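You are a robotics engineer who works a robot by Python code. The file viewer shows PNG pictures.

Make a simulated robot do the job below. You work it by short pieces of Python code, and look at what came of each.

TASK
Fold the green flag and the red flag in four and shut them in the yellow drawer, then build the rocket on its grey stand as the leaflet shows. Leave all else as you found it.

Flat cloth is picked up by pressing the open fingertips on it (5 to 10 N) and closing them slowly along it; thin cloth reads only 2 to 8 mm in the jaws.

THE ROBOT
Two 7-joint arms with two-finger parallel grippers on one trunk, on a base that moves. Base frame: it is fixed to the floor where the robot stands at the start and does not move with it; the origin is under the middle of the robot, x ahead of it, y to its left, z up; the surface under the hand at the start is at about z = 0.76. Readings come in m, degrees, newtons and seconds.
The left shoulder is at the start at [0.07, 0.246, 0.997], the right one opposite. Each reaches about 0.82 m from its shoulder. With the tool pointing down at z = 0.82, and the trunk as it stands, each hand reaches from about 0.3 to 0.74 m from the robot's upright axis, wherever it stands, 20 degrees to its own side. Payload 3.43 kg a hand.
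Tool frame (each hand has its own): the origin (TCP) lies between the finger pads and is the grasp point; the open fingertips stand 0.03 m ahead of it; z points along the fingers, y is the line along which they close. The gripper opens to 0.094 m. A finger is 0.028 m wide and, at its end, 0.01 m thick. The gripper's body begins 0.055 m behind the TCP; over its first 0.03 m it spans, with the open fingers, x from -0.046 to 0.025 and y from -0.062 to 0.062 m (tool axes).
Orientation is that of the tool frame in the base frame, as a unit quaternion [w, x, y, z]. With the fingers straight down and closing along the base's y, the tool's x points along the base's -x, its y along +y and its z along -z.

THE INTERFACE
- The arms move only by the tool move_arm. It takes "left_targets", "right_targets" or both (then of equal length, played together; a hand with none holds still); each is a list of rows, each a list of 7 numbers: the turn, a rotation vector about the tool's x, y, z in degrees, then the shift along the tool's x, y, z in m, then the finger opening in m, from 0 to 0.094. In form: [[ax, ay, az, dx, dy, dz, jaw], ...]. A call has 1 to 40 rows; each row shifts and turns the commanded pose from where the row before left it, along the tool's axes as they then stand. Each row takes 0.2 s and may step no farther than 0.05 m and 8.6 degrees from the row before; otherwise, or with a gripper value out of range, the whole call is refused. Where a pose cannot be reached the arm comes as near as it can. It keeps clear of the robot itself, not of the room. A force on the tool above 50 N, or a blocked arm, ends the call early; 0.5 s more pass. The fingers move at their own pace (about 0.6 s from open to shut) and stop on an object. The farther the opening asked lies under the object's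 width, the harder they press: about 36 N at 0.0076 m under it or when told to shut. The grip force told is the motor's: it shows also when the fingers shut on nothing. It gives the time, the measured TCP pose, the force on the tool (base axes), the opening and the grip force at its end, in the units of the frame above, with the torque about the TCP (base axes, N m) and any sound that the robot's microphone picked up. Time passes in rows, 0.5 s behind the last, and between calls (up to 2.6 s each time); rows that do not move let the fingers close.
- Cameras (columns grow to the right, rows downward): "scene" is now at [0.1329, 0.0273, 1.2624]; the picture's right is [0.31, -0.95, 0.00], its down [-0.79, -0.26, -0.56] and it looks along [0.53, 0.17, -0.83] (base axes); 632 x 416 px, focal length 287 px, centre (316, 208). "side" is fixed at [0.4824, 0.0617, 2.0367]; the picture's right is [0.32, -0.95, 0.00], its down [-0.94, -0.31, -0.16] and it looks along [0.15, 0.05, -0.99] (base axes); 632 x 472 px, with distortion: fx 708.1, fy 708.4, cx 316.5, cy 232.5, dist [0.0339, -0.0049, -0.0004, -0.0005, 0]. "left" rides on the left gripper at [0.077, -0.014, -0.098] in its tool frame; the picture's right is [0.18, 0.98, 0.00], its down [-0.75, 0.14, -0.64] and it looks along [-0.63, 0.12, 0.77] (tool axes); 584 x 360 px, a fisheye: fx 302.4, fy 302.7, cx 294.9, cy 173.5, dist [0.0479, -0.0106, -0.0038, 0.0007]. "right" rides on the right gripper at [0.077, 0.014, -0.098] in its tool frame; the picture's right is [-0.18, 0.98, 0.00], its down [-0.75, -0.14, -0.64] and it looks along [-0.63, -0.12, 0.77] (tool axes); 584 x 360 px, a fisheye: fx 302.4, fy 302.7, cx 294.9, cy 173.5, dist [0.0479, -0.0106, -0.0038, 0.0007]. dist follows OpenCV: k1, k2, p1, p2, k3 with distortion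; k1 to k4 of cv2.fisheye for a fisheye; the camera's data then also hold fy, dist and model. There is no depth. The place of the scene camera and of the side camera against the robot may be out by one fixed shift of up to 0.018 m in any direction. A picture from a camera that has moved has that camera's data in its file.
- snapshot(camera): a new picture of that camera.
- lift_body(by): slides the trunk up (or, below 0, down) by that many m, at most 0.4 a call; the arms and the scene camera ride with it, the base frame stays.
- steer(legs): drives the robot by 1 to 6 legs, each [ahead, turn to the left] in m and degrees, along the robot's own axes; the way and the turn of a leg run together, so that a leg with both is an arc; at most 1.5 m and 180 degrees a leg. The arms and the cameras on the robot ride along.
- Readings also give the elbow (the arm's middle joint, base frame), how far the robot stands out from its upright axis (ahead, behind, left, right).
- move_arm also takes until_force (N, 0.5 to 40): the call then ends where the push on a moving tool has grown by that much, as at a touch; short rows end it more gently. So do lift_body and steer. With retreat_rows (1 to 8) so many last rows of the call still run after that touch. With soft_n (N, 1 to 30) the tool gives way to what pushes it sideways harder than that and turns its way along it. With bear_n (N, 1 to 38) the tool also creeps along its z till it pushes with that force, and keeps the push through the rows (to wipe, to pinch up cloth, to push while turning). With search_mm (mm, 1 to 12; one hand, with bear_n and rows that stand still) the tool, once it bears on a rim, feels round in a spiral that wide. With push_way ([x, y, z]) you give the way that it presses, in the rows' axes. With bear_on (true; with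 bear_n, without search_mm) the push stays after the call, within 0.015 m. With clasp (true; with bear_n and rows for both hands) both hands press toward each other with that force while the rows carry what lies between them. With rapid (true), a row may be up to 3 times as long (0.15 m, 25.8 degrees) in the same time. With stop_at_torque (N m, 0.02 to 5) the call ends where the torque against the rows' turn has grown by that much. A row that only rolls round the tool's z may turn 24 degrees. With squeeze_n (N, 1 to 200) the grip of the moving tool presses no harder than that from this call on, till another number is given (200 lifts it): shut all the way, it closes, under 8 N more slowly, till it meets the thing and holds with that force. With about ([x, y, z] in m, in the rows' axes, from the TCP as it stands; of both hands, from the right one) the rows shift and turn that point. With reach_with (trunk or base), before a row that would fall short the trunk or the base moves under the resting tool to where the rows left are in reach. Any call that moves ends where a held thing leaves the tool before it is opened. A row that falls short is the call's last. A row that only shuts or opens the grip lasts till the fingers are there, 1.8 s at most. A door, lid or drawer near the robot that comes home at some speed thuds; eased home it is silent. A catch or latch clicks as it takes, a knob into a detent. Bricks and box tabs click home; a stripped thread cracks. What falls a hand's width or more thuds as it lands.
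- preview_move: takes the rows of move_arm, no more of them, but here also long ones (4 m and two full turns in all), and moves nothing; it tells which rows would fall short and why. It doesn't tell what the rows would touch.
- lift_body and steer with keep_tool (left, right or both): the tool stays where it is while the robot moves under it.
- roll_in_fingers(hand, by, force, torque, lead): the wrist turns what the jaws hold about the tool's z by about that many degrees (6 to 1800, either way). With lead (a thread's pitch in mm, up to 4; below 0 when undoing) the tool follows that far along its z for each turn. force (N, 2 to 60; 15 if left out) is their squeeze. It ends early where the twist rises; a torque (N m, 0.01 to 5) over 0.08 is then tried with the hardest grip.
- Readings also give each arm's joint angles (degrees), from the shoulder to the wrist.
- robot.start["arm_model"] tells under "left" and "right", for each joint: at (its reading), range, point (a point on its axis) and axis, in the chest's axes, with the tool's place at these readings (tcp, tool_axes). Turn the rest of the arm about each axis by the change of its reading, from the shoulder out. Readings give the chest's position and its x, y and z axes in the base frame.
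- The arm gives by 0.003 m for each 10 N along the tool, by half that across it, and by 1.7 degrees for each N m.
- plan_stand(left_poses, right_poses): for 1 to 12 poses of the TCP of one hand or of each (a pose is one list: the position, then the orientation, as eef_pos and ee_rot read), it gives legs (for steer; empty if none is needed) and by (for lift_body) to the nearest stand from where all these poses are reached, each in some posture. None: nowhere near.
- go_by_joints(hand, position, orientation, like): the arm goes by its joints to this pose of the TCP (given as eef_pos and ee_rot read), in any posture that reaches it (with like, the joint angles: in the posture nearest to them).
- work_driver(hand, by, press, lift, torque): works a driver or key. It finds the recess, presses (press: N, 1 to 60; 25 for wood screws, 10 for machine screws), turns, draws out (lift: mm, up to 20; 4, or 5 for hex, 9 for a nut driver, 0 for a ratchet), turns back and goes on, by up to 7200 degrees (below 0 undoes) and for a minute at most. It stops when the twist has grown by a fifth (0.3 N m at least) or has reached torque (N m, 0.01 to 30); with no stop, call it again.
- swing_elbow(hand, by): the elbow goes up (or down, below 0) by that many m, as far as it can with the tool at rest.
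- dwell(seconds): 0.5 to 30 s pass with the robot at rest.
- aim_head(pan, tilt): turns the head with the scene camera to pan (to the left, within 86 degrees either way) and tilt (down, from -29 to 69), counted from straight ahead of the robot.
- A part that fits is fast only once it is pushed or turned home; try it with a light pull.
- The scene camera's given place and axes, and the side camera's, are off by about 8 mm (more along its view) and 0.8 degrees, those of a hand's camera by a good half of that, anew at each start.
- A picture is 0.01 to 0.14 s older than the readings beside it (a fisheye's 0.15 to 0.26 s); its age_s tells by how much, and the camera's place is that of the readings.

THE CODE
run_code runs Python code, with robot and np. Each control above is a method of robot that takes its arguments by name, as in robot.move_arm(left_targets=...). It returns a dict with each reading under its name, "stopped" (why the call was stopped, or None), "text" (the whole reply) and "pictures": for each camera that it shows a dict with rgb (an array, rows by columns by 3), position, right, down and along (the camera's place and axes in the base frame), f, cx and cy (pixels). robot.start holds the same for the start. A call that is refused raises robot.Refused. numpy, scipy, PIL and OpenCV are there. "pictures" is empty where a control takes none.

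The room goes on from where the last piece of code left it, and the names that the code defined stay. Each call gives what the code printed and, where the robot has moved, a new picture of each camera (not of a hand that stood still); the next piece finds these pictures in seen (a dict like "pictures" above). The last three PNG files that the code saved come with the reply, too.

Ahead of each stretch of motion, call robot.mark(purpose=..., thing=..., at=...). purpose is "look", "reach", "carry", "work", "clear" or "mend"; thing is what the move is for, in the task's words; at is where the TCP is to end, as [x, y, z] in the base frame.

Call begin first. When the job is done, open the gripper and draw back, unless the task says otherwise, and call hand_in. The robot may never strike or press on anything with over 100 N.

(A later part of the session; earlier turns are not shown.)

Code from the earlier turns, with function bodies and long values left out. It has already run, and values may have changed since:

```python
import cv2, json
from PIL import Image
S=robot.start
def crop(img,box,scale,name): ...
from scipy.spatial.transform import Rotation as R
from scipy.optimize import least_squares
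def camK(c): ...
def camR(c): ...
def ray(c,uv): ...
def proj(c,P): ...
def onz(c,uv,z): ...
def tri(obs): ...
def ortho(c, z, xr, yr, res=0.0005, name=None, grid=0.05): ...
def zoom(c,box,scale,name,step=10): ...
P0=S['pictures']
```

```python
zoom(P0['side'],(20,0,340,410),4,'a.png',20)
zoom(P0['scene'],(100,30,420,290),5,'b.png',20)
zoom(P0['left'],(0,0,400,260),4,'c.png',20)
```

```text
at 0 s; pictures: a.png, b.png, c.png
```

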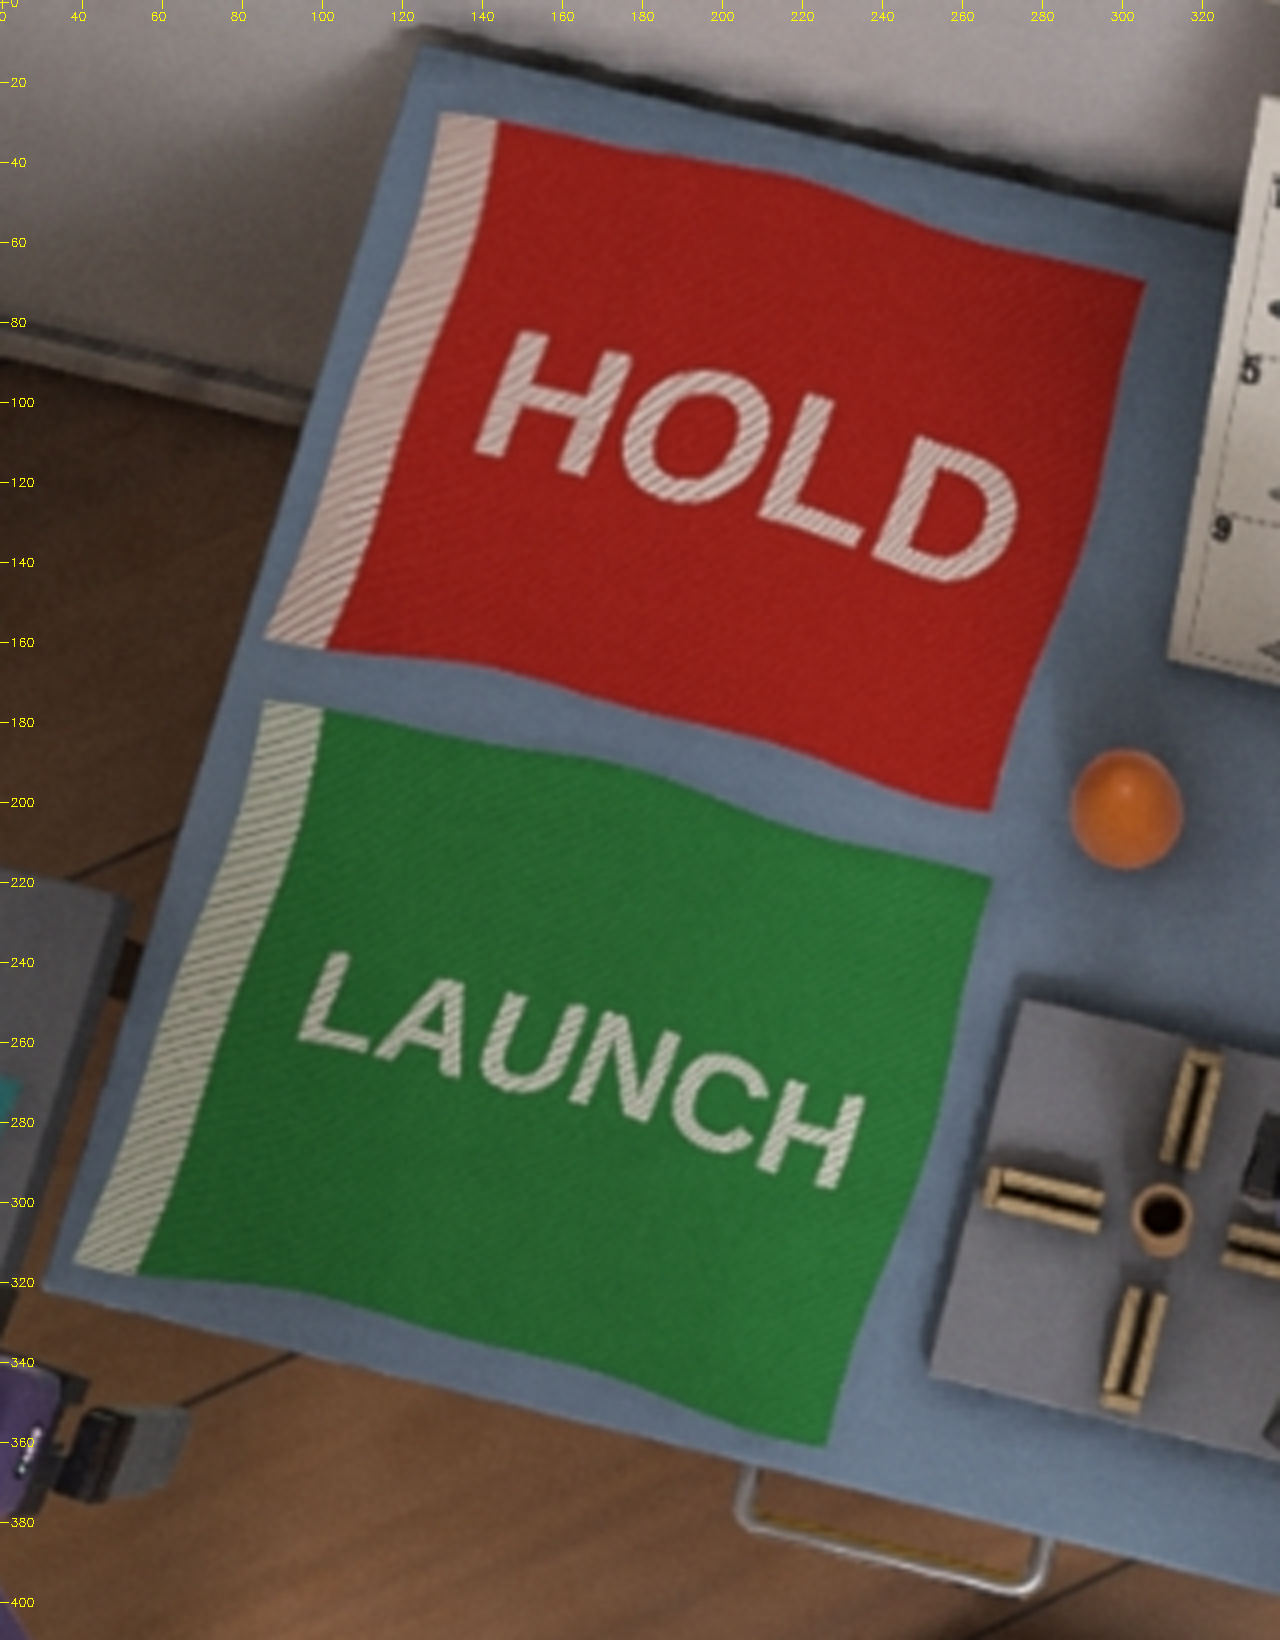

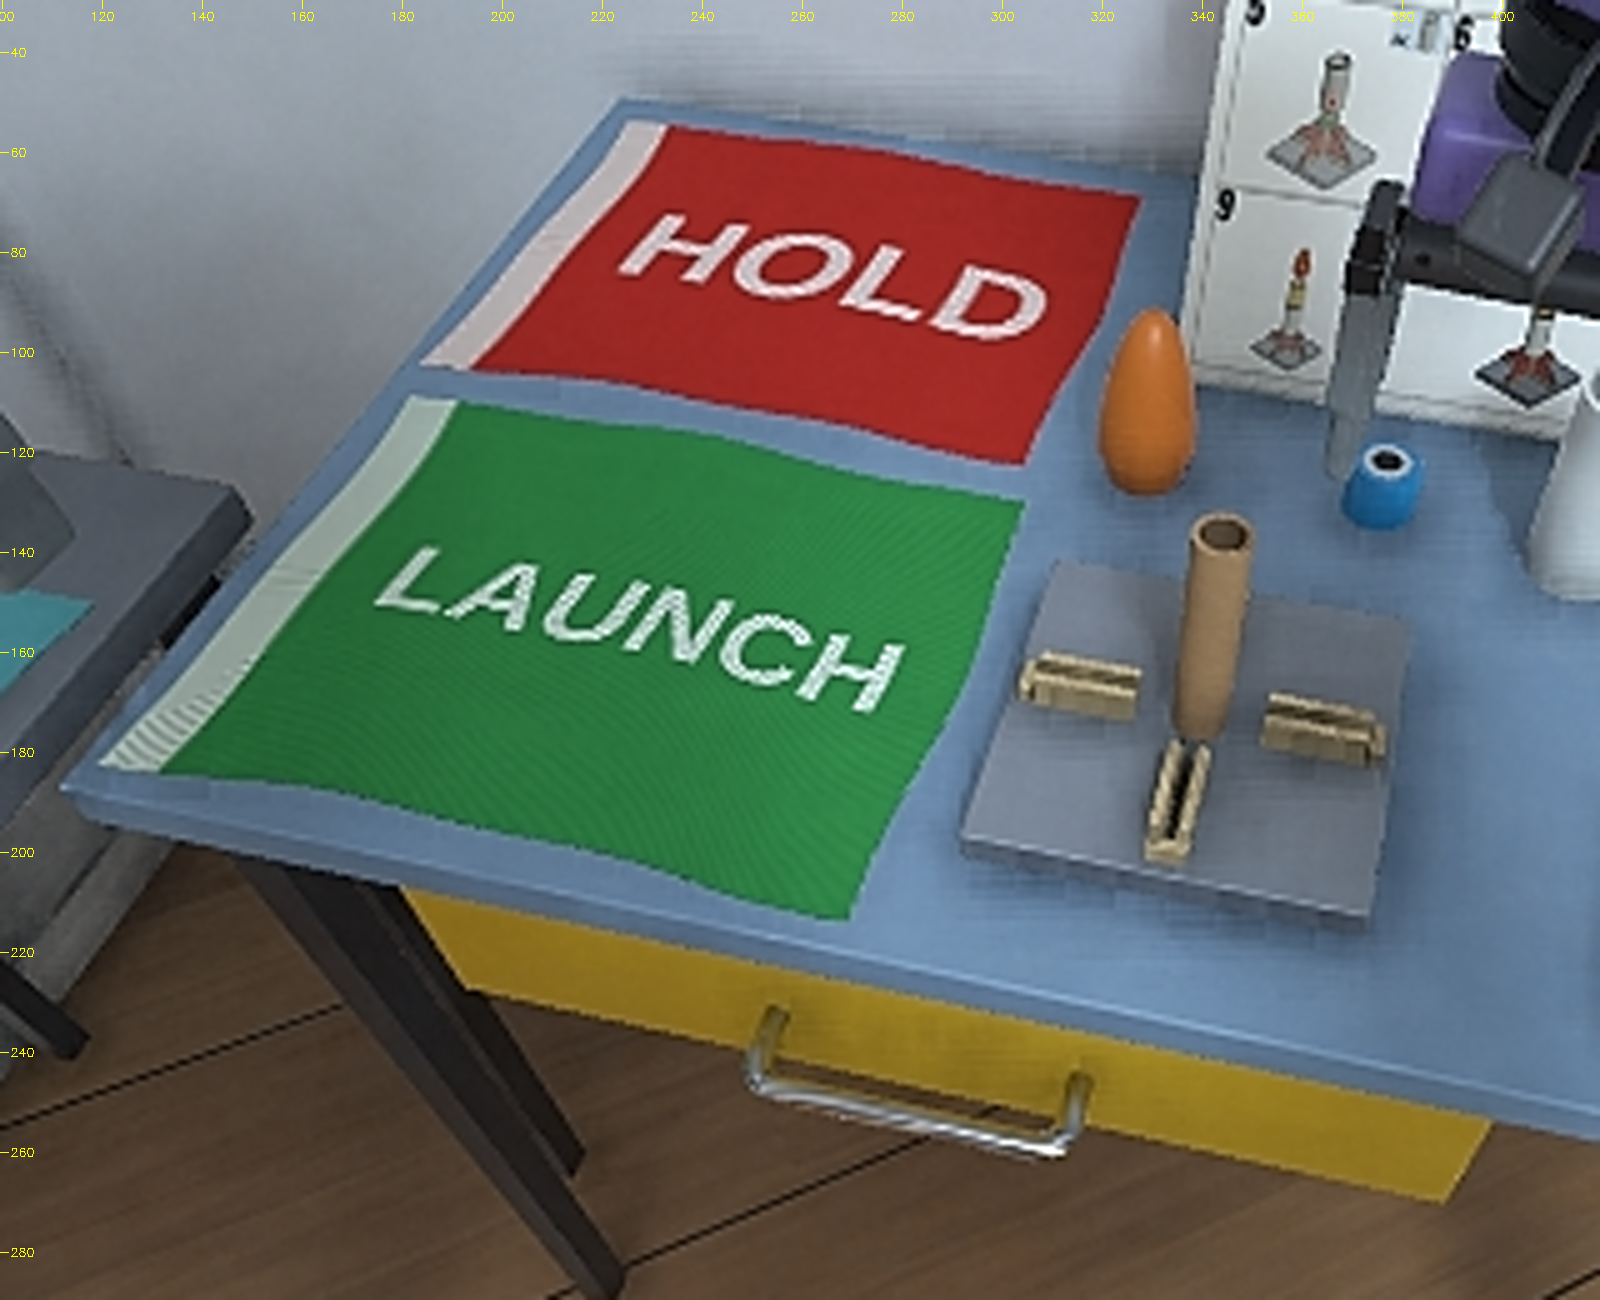

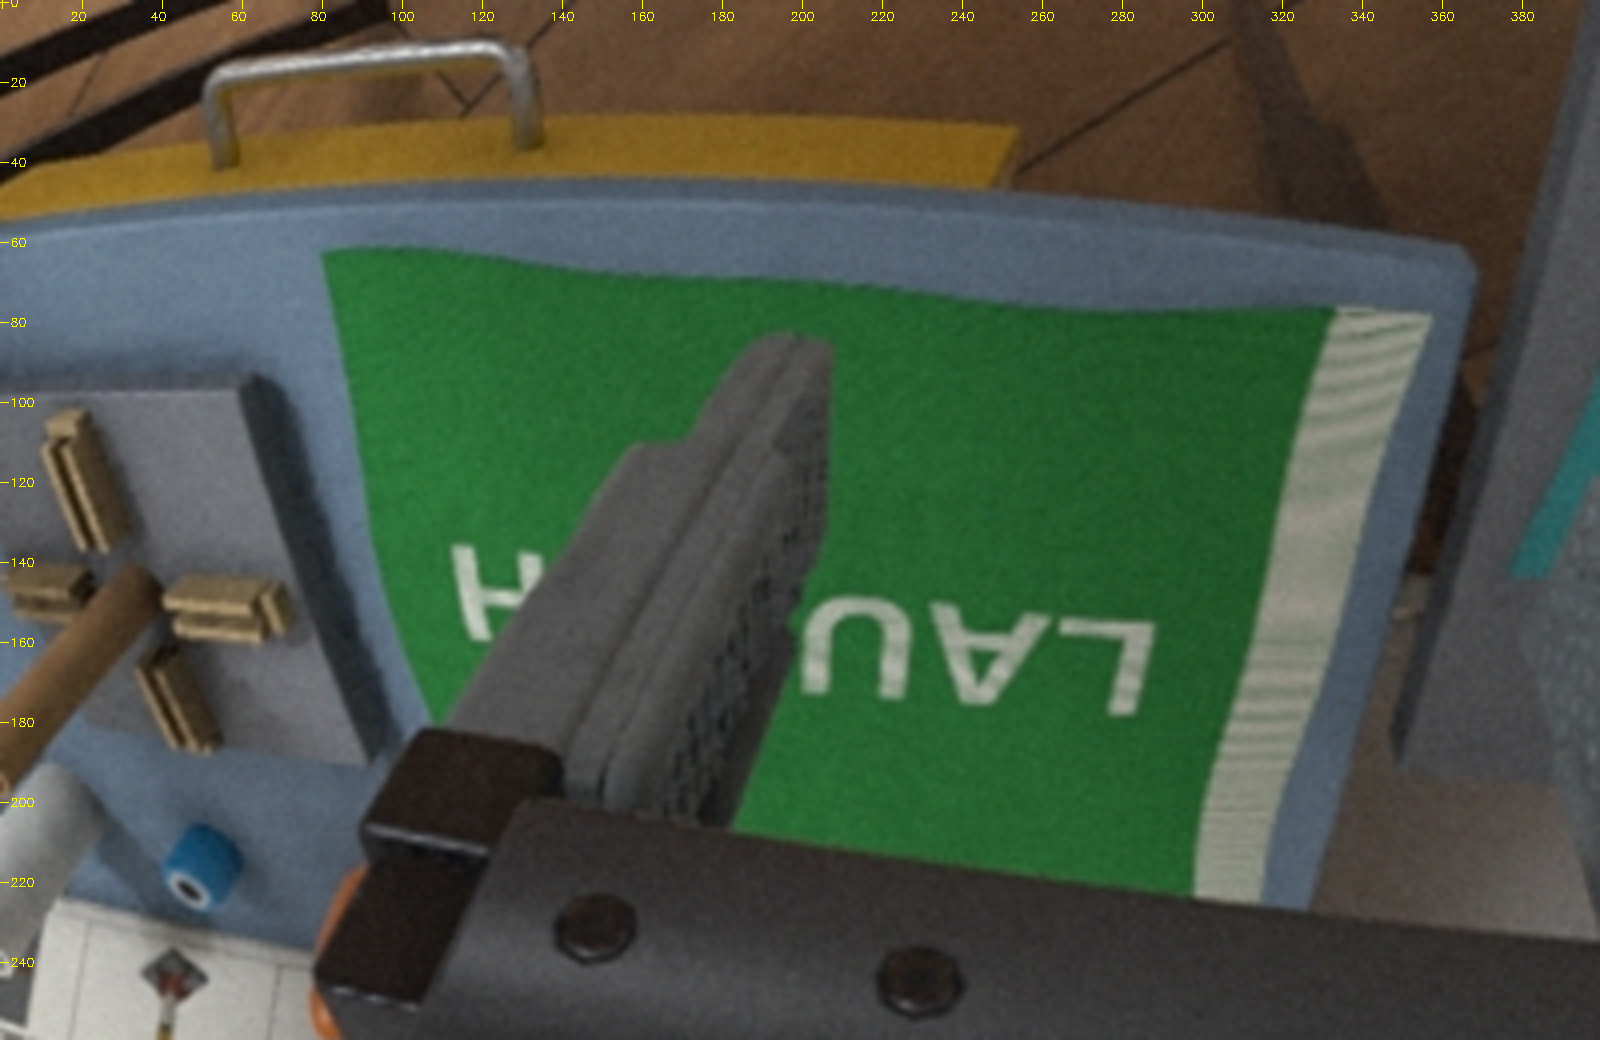

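```python
zoom(P0['right'],(0,0,300,260),5,'a.png',20)
zoom(P0['right'],(284,0,584,260),5,'b.png',20)
zoom(P0['scene'],(400,120,550,290),9,'c.png',10)
```

```text
at 0 s; pictures: a.png, b.png, c.png
```

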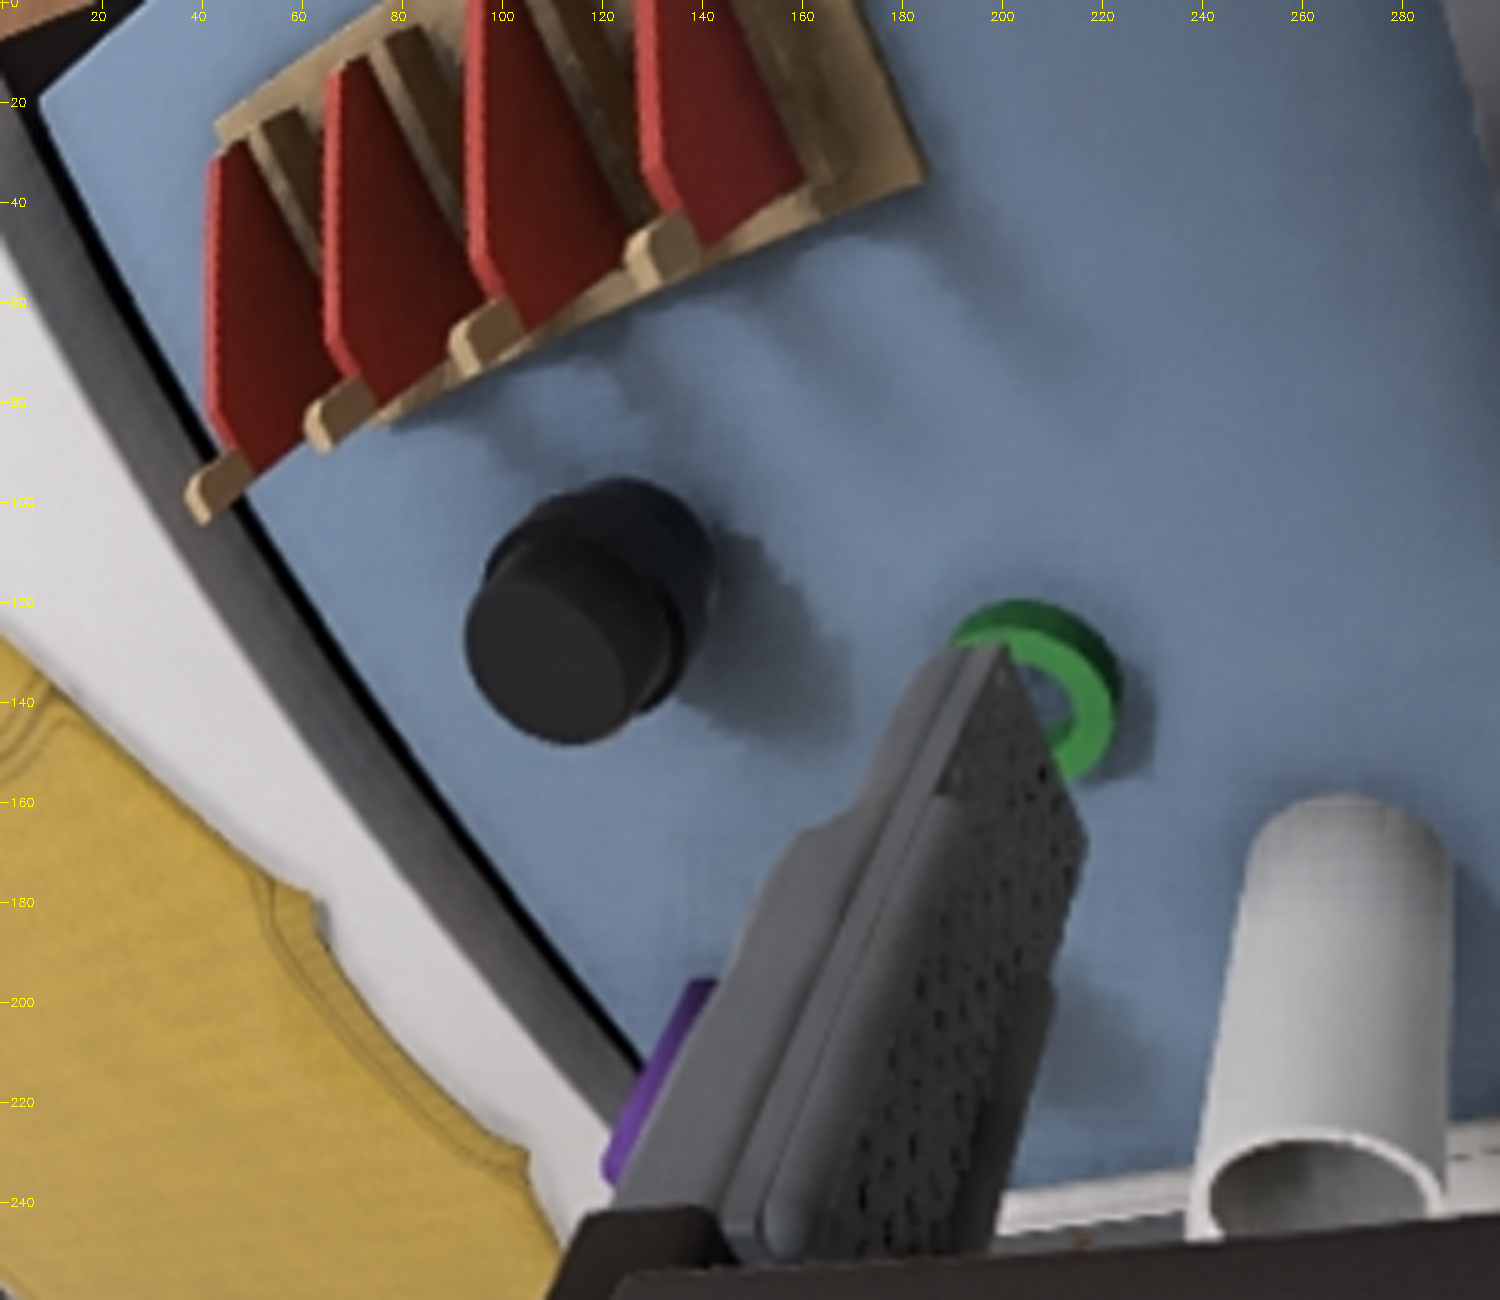

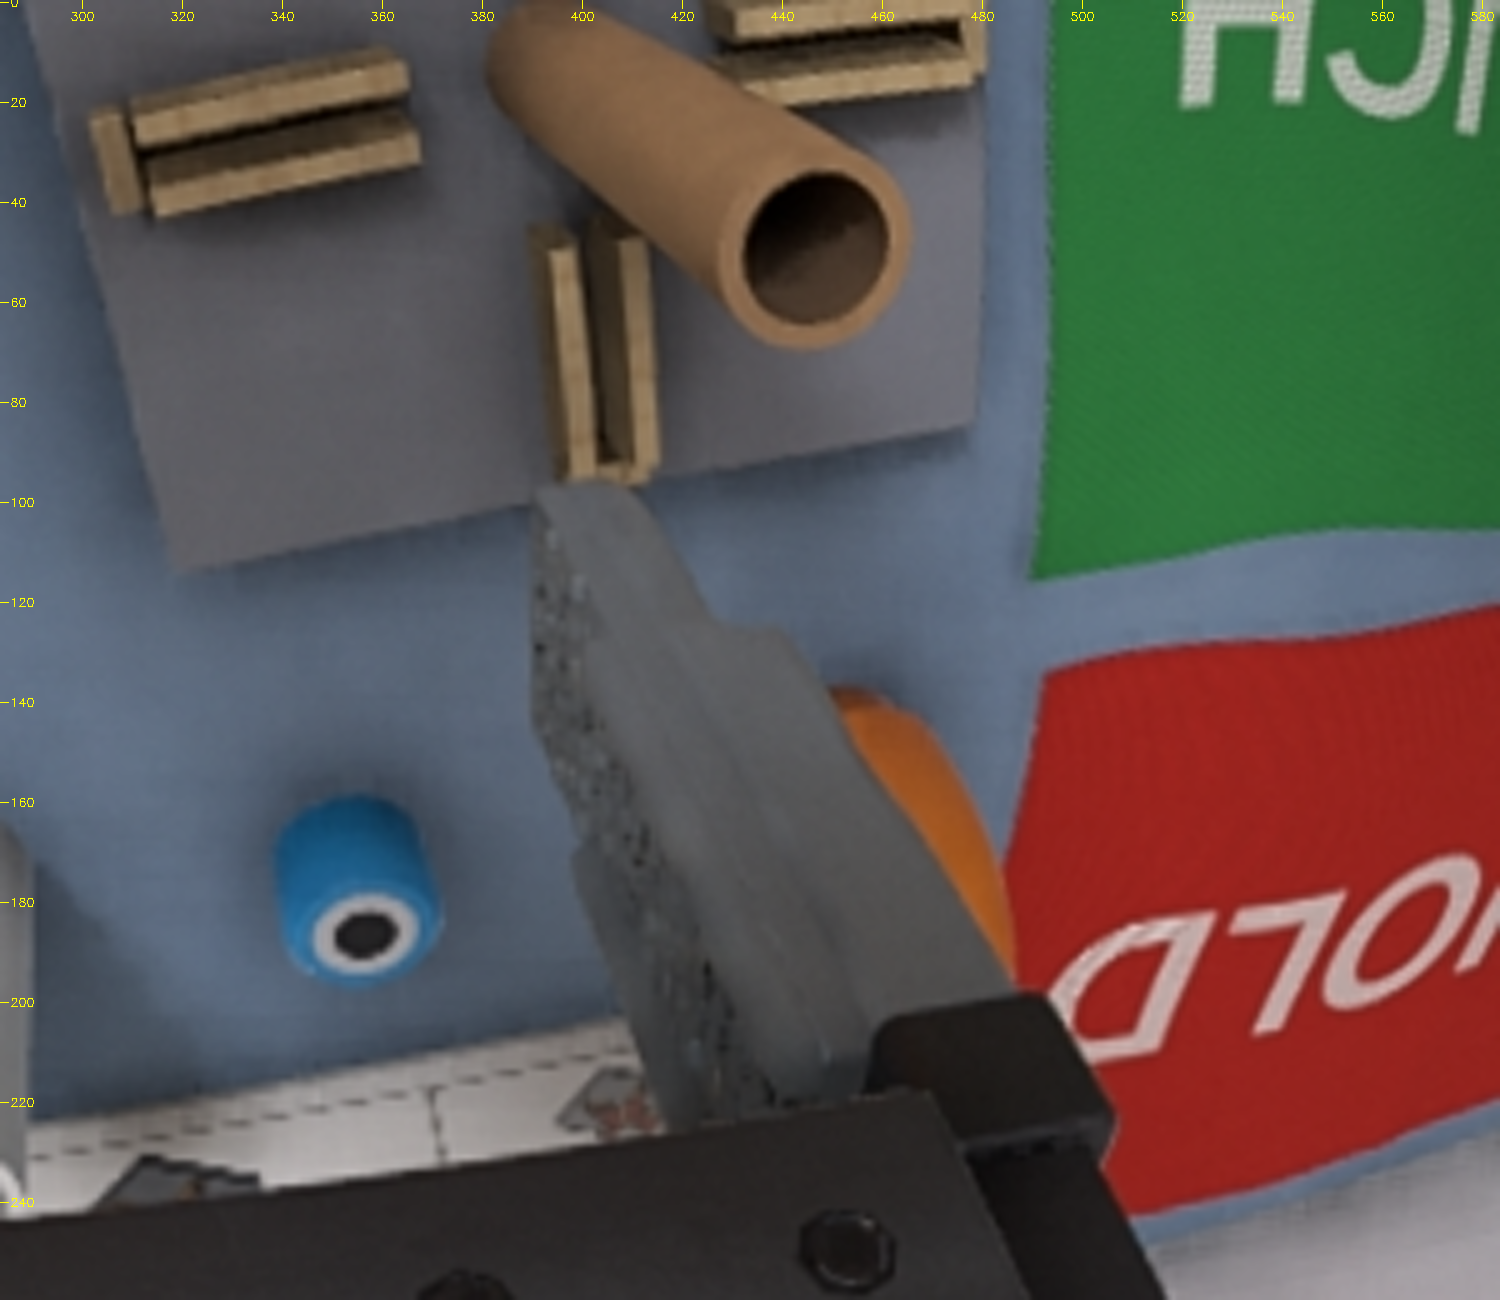

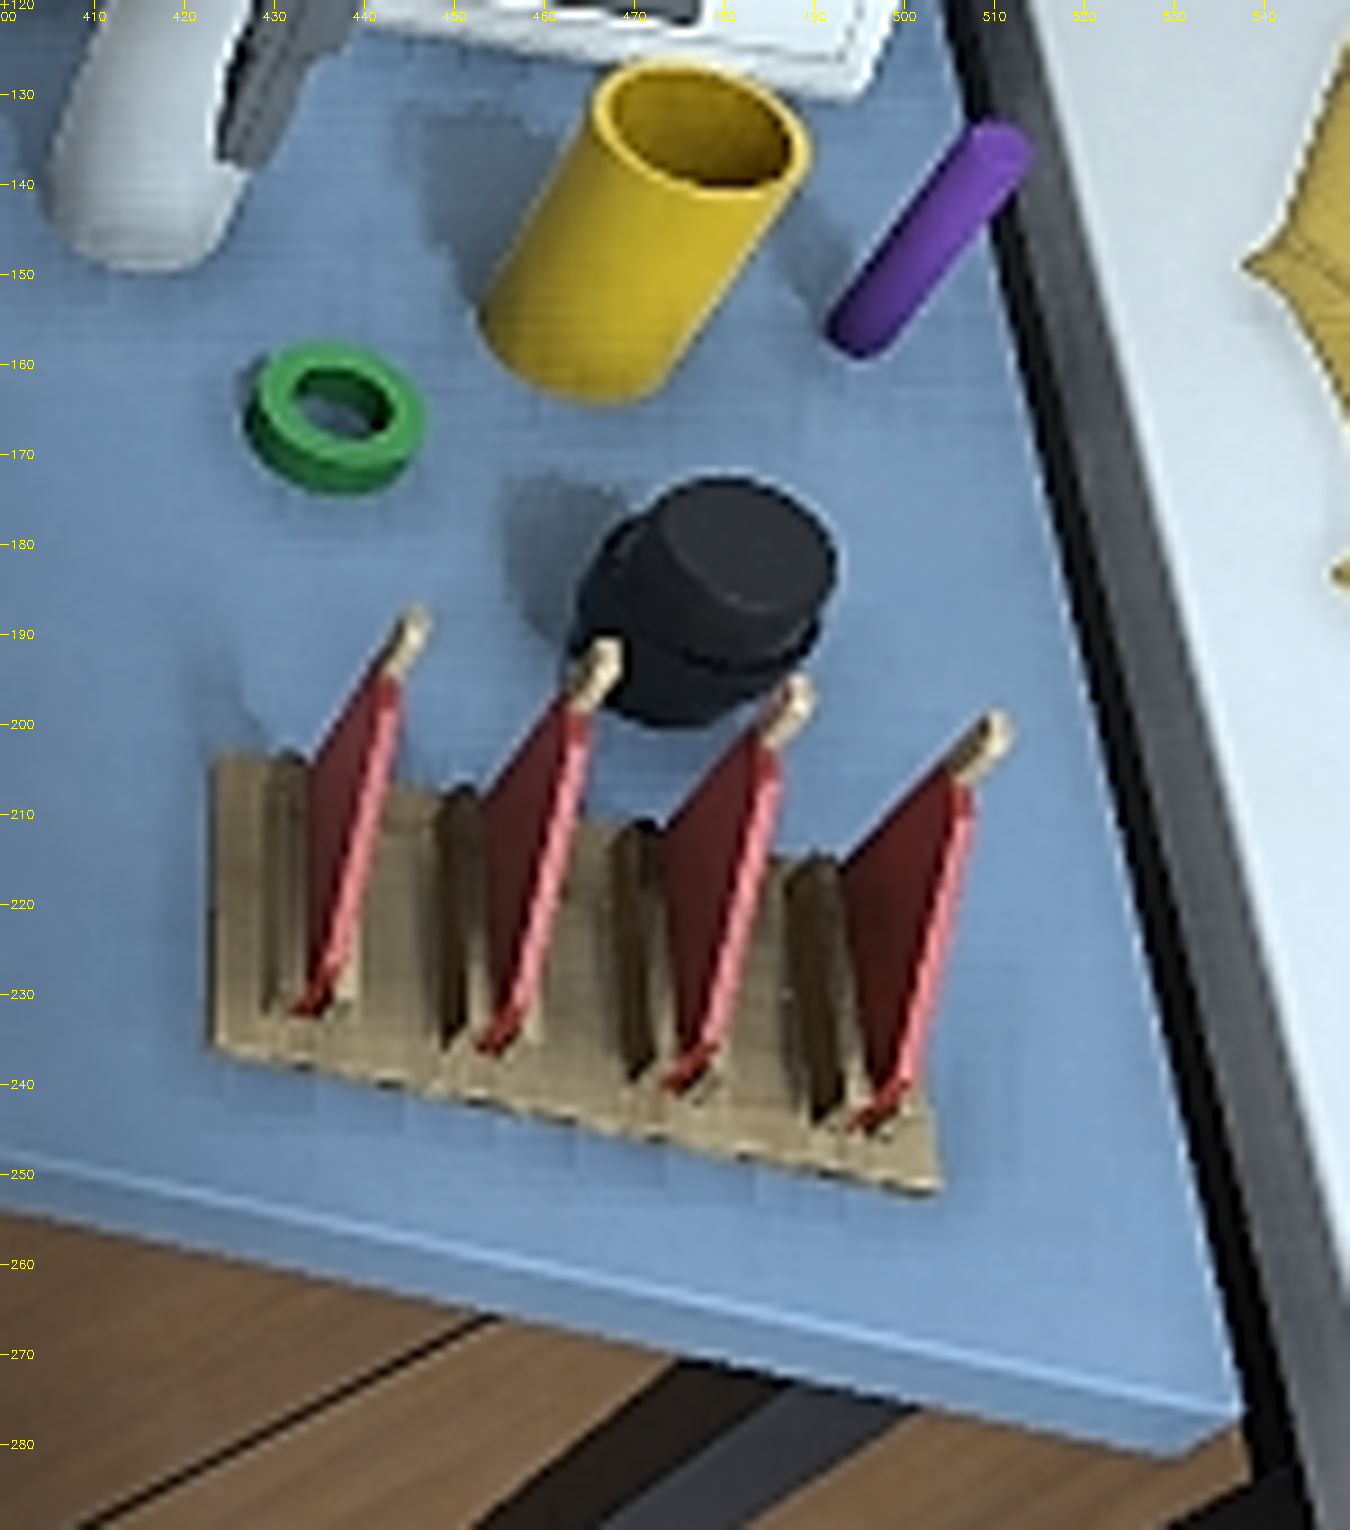

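```python
def zz(x0,y0,s): return lambda X,Y:(x0+X/s-0.5,y0+Y/s-0.5)
OBS=[]  # (camname, pic, pointname, uv)
def add(name,pic,f,d):
    for k,v in d.items(): OBS.append((name,pic,k,f(*v)))
add('side',P0['side'],zz(20,0,4),dict(gFR=(826,1446),gBR=(992,877),gFL=(73,1262),gBL=(264,699),gFLw=(136,1274),rFR=(991,811),rBR=(1146,282),rFL=(263,639),rBL=(441,112),tFL=(43,1288),tBL=(421,47),sBL=(1023,998),sFL=(931,1373),tube=(1163,1215),gL=(298,1040),gHt=(865,1097),gHb=(836,1189),hL=(745,1522),hR=(1031,1589)))
add('side',P0['side'],zz(230,170,5),dict(eye=(689,233),black=(1245,802),kFR=(1280,1219),tab2=(1088,966),tab3=(1202,993),tab4=(1317,1020),ring=(1047,590),yel=(1298,466),rod=(1519,472),white=(988,312)))
add('scene',P0['scene'],zz(100,30,5),dict(gFR=(849,920),gBR=(1025,502),gFL=(99,765),gBL=(411,396),gFLw=(159,772),rFR=(1025,465),rBR=(1142,199),rFL=(419,362),rBL=(629,121),tFL=(61,789),tBL=(621,99),sBL=(1058,560),sFL=(962,838),sBR=(1411,620),tube=(1222,534),gL=(373,606),gHt=(905,644),gHb=(872,712),hL=(757,1085),hR=(1057,1148),eye=(1387,461),dBL=(468,988)))
add('scene',P0['scene'],zz(400,120,9),dict(black=(745,546),tFR=(1240,1413),kFR=(941,1187),kBL=(217,752),tab1=(416,618),tab2=(606,651),tab3=(796,689),tab4=(996,724),ring=(342,401),yel=(701,129),rod=(1000,143)))
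add('left',P0['left'],zz(0,0,4),dict(gFR=(322,253),gFL=(1432,316),gFLw=(1337,308),tFL=(1478,272),sFL=(239,388),sBL=(366,765),gL=(1156,623),gHt=(473,641),gHb=(451,545),hL=(510,50),hR=(213,77),eye=(188,888),dBL=(1019,127)))
add('right',P0['right'],zz(284,0,5),dict(gBR=(1031,581),rFR=(1043,674),sBL=(973,424),sBR=(175,573),tube=(817,248),gHt=(1181,108),eye=(366,935)))
add('right',P0['right'],zz(0,0,5),dict(black=(547,661),tFR=(39,97),kFR=(215,125),kBL=(926,180),tab1=(643,262),tab2=(465,355),tab3=(318,430),tab4=(198,503),white=(1320,1197)))
CORR={k:np.zeros(6) for k in ['scene','side','left','right']}
def cc(name,pic,corr=None):
    x=CORR[name] if corr is None else corr
    M=camR(pic); c=dict(pic); c['position']=np.array(pic['position'])+M@x[:3]
    M2=M@R.from_rotvec(x[3:]).as_matrix(); c['right'],c['down'],c['along']=M2.T
    return c
def BA(OBS,flat=(),fixed={},zt=None,verbose=True,w=0.6):
    from collections import Counter
    cnt=Counter(o[2] for o in OBS)
    names=sorted(k for k in cnt if cnt[k]>1 or k in fixed); cams=['scene','side','left','right']
    O=[o for o in OBS if o[2] in names]
    X0=np.array([tri([(cc(o[0],o[1]),o[3]) for o in O if o[2]==n])[0] if cnt[n]>1 else fixed[n][0] for n in names])
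    groups={}
    for o in O: groups.setdefault((o[0],id(o[1])),[o[1],[],[]]); g=groups[(o[0],id(o[1]))]; g[1].append(names.index(o[2])); g[2].append(o[3])
    sig={'scene':[.008,.008,.012]+[.010]*3,'side':[.008,.008,.012]+[.010]*3,'left':[.003,.003,.004]+[.006]*3,'right':[.003,.003,.004]+[.006]*3}
    def f(x):
        C=x[:24].reshape(4,6); z=x[24]; X=x[25:].reshape(-1,3); r=[]
        for (n,_),(pic,ix,uv) in groups.items():
            r.append(((proj(cc(n,pic,C[cams.index(n)]),X[ix])-np.array(uv))/w).ravel())
        for i,n in enumerate(cams): r.append(C[i]/sig[n])
        r.append([(X[names.index(n),2]-z)/0.001 for n in flat if n in names])
        r.append([(z-0.76)/0.006] if zt is None else [(z-zt)/0.0005])
        for n,(p,s) in fixed.items(): r.append((X[names.index(n)]-p)/s)
        return np.concatenate(r)
    s=least_squares(f,np.r_[np.concatenate([CORR[c] for c in cams]),0.76,X0.ravel()],x_scale=0.01,loss='soft_l1',f_scale=2)
    C=s.x[:24].reshape(4,6); X=s.x[25:].reshape(-1,3)
    for i,n in enumerate(cams): CORR[n]=C[i]
    if verbose:
        print('cost',s.cost,'z',s.x[24])
        for n in cams: print(n,CORR[n][:3],np.degrees(CORR[n][3:]))
        for i,n in enumerate(names):
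            print(n,X[i],[ (o[0],np.round(np.linalg.norm(proj(cc(o[0],o[1]),X[i])[0]-o[3]),1).item()) for o in O if o[2]==n])
    return dict(zip(names,X))
FLAT=['gFR','gBR','gFL','gBL','gFLw','rFR','rBR','rFL','rBL','gL','gHt','gHb','tFL','tBL','tFR']
PT=BA(OBS,FLAT)
```

```text
cost 15.011704999425698 z 0.7550936928237545
scene [ 0.0121 -0.0003  0.0136] [0.2423 1.156  0.1232]
side [ 0.0037 -0.0084  0.0095] [0.3721 0.4105 0.5408]
left [ 0.0011  0.0013 -0.0017] [-0.2059  0.0565 -0.2155]
right [-0.0003 -0.0014 -0.0037] [ 0.0413 -0.0014 -0.2792]
black [ 0.6113 -0.2005  0.8015] [('side', 0.4), ('scene', 0.4), ('right', 0.0)]
dBL [0.4019 0.4094 0.6301] [('scene', 0.1), ('left', 0.0)]
eye [0.7461 0.04   0.7835] [('side', 0.2), ('scene', 0.2), ('left', 0.4), ('right', 0.2)]
gBL [0.6668 0.5555 0.7552] [('side', 0.2), ('scene', 0.3)]
gBR [0.6911 0.212  0.7553] [('side', 0.2), ('scene', 0.3), ('right', 0.1)]
gFL [0.4006 0.5432 0.7552] [('side', 0.2), ('scene', 0.2), ('left', 0.2)]
gFLw [0.4044 0.5156 0.7553] [('side', 0.2), ('scene', 0.4), ('left', 0.1)]
gFR [0.4268 0.2001 0.755 ] [('side', 0.3), ('scene', 0.3), ('left', 0.3)]
gHb [0.5348 0.2334 0.7551] [('side', 0.2), ('scene', 0.1), ('left', 0.1)]
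gHt [0.5777 0.2345 0.7554] [('side', 0.2), ('scene', 0.5), ('left', 0.2), ('right', 0.3)]
gL [0.5237 0.4853 0.7552] [('side', 0.2), ('scene', 0.3), ('left', 0.2)]
hL [0.3783 0.2328 0.6785] [('side', 0.2), ('scene', 0.4), ('left', 0.4)]
hR [0.389  0.0967 0.6787] [('side', 0.5), ('scene', 0.2), ('left', 0.5)]
kBL [ 0.5507 -0.1021  0.7577] [('scene', 0.1), ('right', 0.0)]
kFR [ 0.4814 -0.2588  0.7597] [('side', 0.3), ('scene', 0.1), ('right', 0.1)]
rBL [0.9604 0.5775 0.7552] [('side', 0.1), ('scene', 0.2)]
rBR [0.984  0.2336 0.7549] [('side', 0.2), ('scene', 0.3)]
rFL [0.6932 0.5663 0.7554] [('side', 0.2), ('scene', 0.4)]
rFR [0.7196 0.222  0.7549] [('side', 0.2), ('scene', 0.1), ('right', 0.2)]
ring [ 0.6652 -0.1197  0.7669] [('side', 0.1), ('scene', 0.1)]
rod [ 0.7464 -0.2541  0.8217] [('side', 0.1), ('scene', 0.1)]
sBL [0.6401 0.1784 0.7719] [('side', 0.5), ('scene', 0.3), ('left', 0.3), ('right', 0.1)]
sBR [0.6522 0.0087 0.7726] [('scene', 0.2), ('right', 0.1)]
sFL [0.4709 0.1654 0.7692] [('side', 0.1), ('scene', 0.0), ('left', 0.1)]
tBL [0.9879 0.5977 0.7548] [('side', 0.1), ('scene', 0.5)]
tFL [0.3851 0.552  0.7545] [('side', 0.5), ('scene', 0.4), ('left', 0.3)]
tFR [ 0.45   -0.3165  0.7549] [('scene', 0.3), ('right', 0.3)]
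tab1 [ 0.5375 -0.12    0.8313] [('scene', 0.2), ('right', 0.1)]
tab2 [ 0.541  -0.1584  0.8317] [('side', 0.3), ('scene', 0.1), ('right', 0.2)]
tab3 [ 0.5435 -0.1967  0.8313] [('side', 0.2), ('scene', 0.3), ('right', 0.1)]
tab4 [ 0.5467 -0.2354  0.8312] [('side', 0.2), ('scene', 0.1), ('right', 0.2)]
tube [0.5615 0.0875 0.8802] [('side', 0.3), ('scene', 0.4), ('right', 0.2)]
white [ 0.7376 -0.0626  0.8507] [('side', 0.0), ('right', 0.0)]
yel [ 0.7245 -0.1814  0.8244] [('side', 0.1), ('scene', 0.1)]
at 0 s; pictures: none, as the robot has not moved
```

```python
TH=np.radians(4.28); U=np.array([np.cos(TH),np.sin(TH),0]); V=np.array([-np.sin(TH),np.cos(TH),0]); Z=np.array([0,0,1.])
def uv(p): p=np.array(p); return np.array([p@U,p@V,p@Z]).T
def W(u,v,z): return u*U+v*V+z*Z
sc=cc('scene',P0['scene']); sd=cc('side',P0['side']); lf=cc('left',P0['left'])
for n,p in dict(FLfoot=(221,289),BLfoot=(213,264),FRfoot=(421,355),BRfoot=(407,336),ltfoot=(114,240)).items(): print(n,uv(onz(sc,p,0)))
for k in PT: print(k,uv(PT[k]))
zoom(P0['scene'],(0,100,320,416),4,'a.png',20)
zoom(P0['scene'],(160,200,632,416),3,'b.png',20)
zoom(P0['left'],(284,0,584,260),4,'c.png',20)
```

```text
FLfoot [0.461  0.4908 0.    ]
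BLfoot [0.5619 0.5745 0.    ]
FRfoot [ 0.3975 -0.3778  0.    ]
BRfoot [ 0.4551 -0.3204  0.    ]
ltfoot [0.5656 1.0909 0.    ]
black [ 0.5946 -0.2455  0.8015]
dBL [0.4313 0.3783 0.6301]
eye [ 0.747  -0.0158  0.7835]
gBL [0.7064 0.5042 0.7552]
gBR [0.705  0.1599 0.7553]
gFL [0.44   0.5118 0.7552]
gFLw [0.4417 0.484  0.7553]
gFR [0.4405 0.1677 0.755 ]
gHb [0.5507 0.1928 0.7551]
gHt [0.5936 0.1908 0.7554]
gL [0.5585 0.4449 0.7552]
hL [0.3946 0.2039 0.6785]
hR [0.3951 0.0674 0.6787]
kBL [ 0.5416 -0.1429  0.7577]
kFR [ 0.4608 -0.294   0.7597]
rBL [1.0008 0.5042 0.7552]
rBR [0.9987 0.1595 0.7549]
rFL [0.7335 0.513  0.7554]
rFR [0.7342 0.1677 0.7549]
ring [ 0.6544 -0.1691  0.7669]
rod [ 0.7254 -0.3091  0.8217]
sBL [0.6516 0.1301 0.7719]
sBR [ 0.651  -0.04    0.7726]
sFL [0.482  0.1298 0.7692]
tBL [1.0298 0.5223 0.7548]
tFL [0.4252 0.5218 0.7545]
tFR [ 0.4251 -0.3492  0.7549]
tab1 [ 0.527  -0.1598  0.8313]
tab2 [ 0.5277 -0.1984  0.8317]
tab3 [ 0.5273 -0.2367  0.8313]
tab4 [ 0.5276 -0.2755  0.8312]
tube [0.5665 0.0453 0.8802]
white [ 0.7309 -0.1175  0.8507]
yel [ 0.709  -0.235   0.8244]
at 0 s; pictures: a.png, b.png, c.png
```

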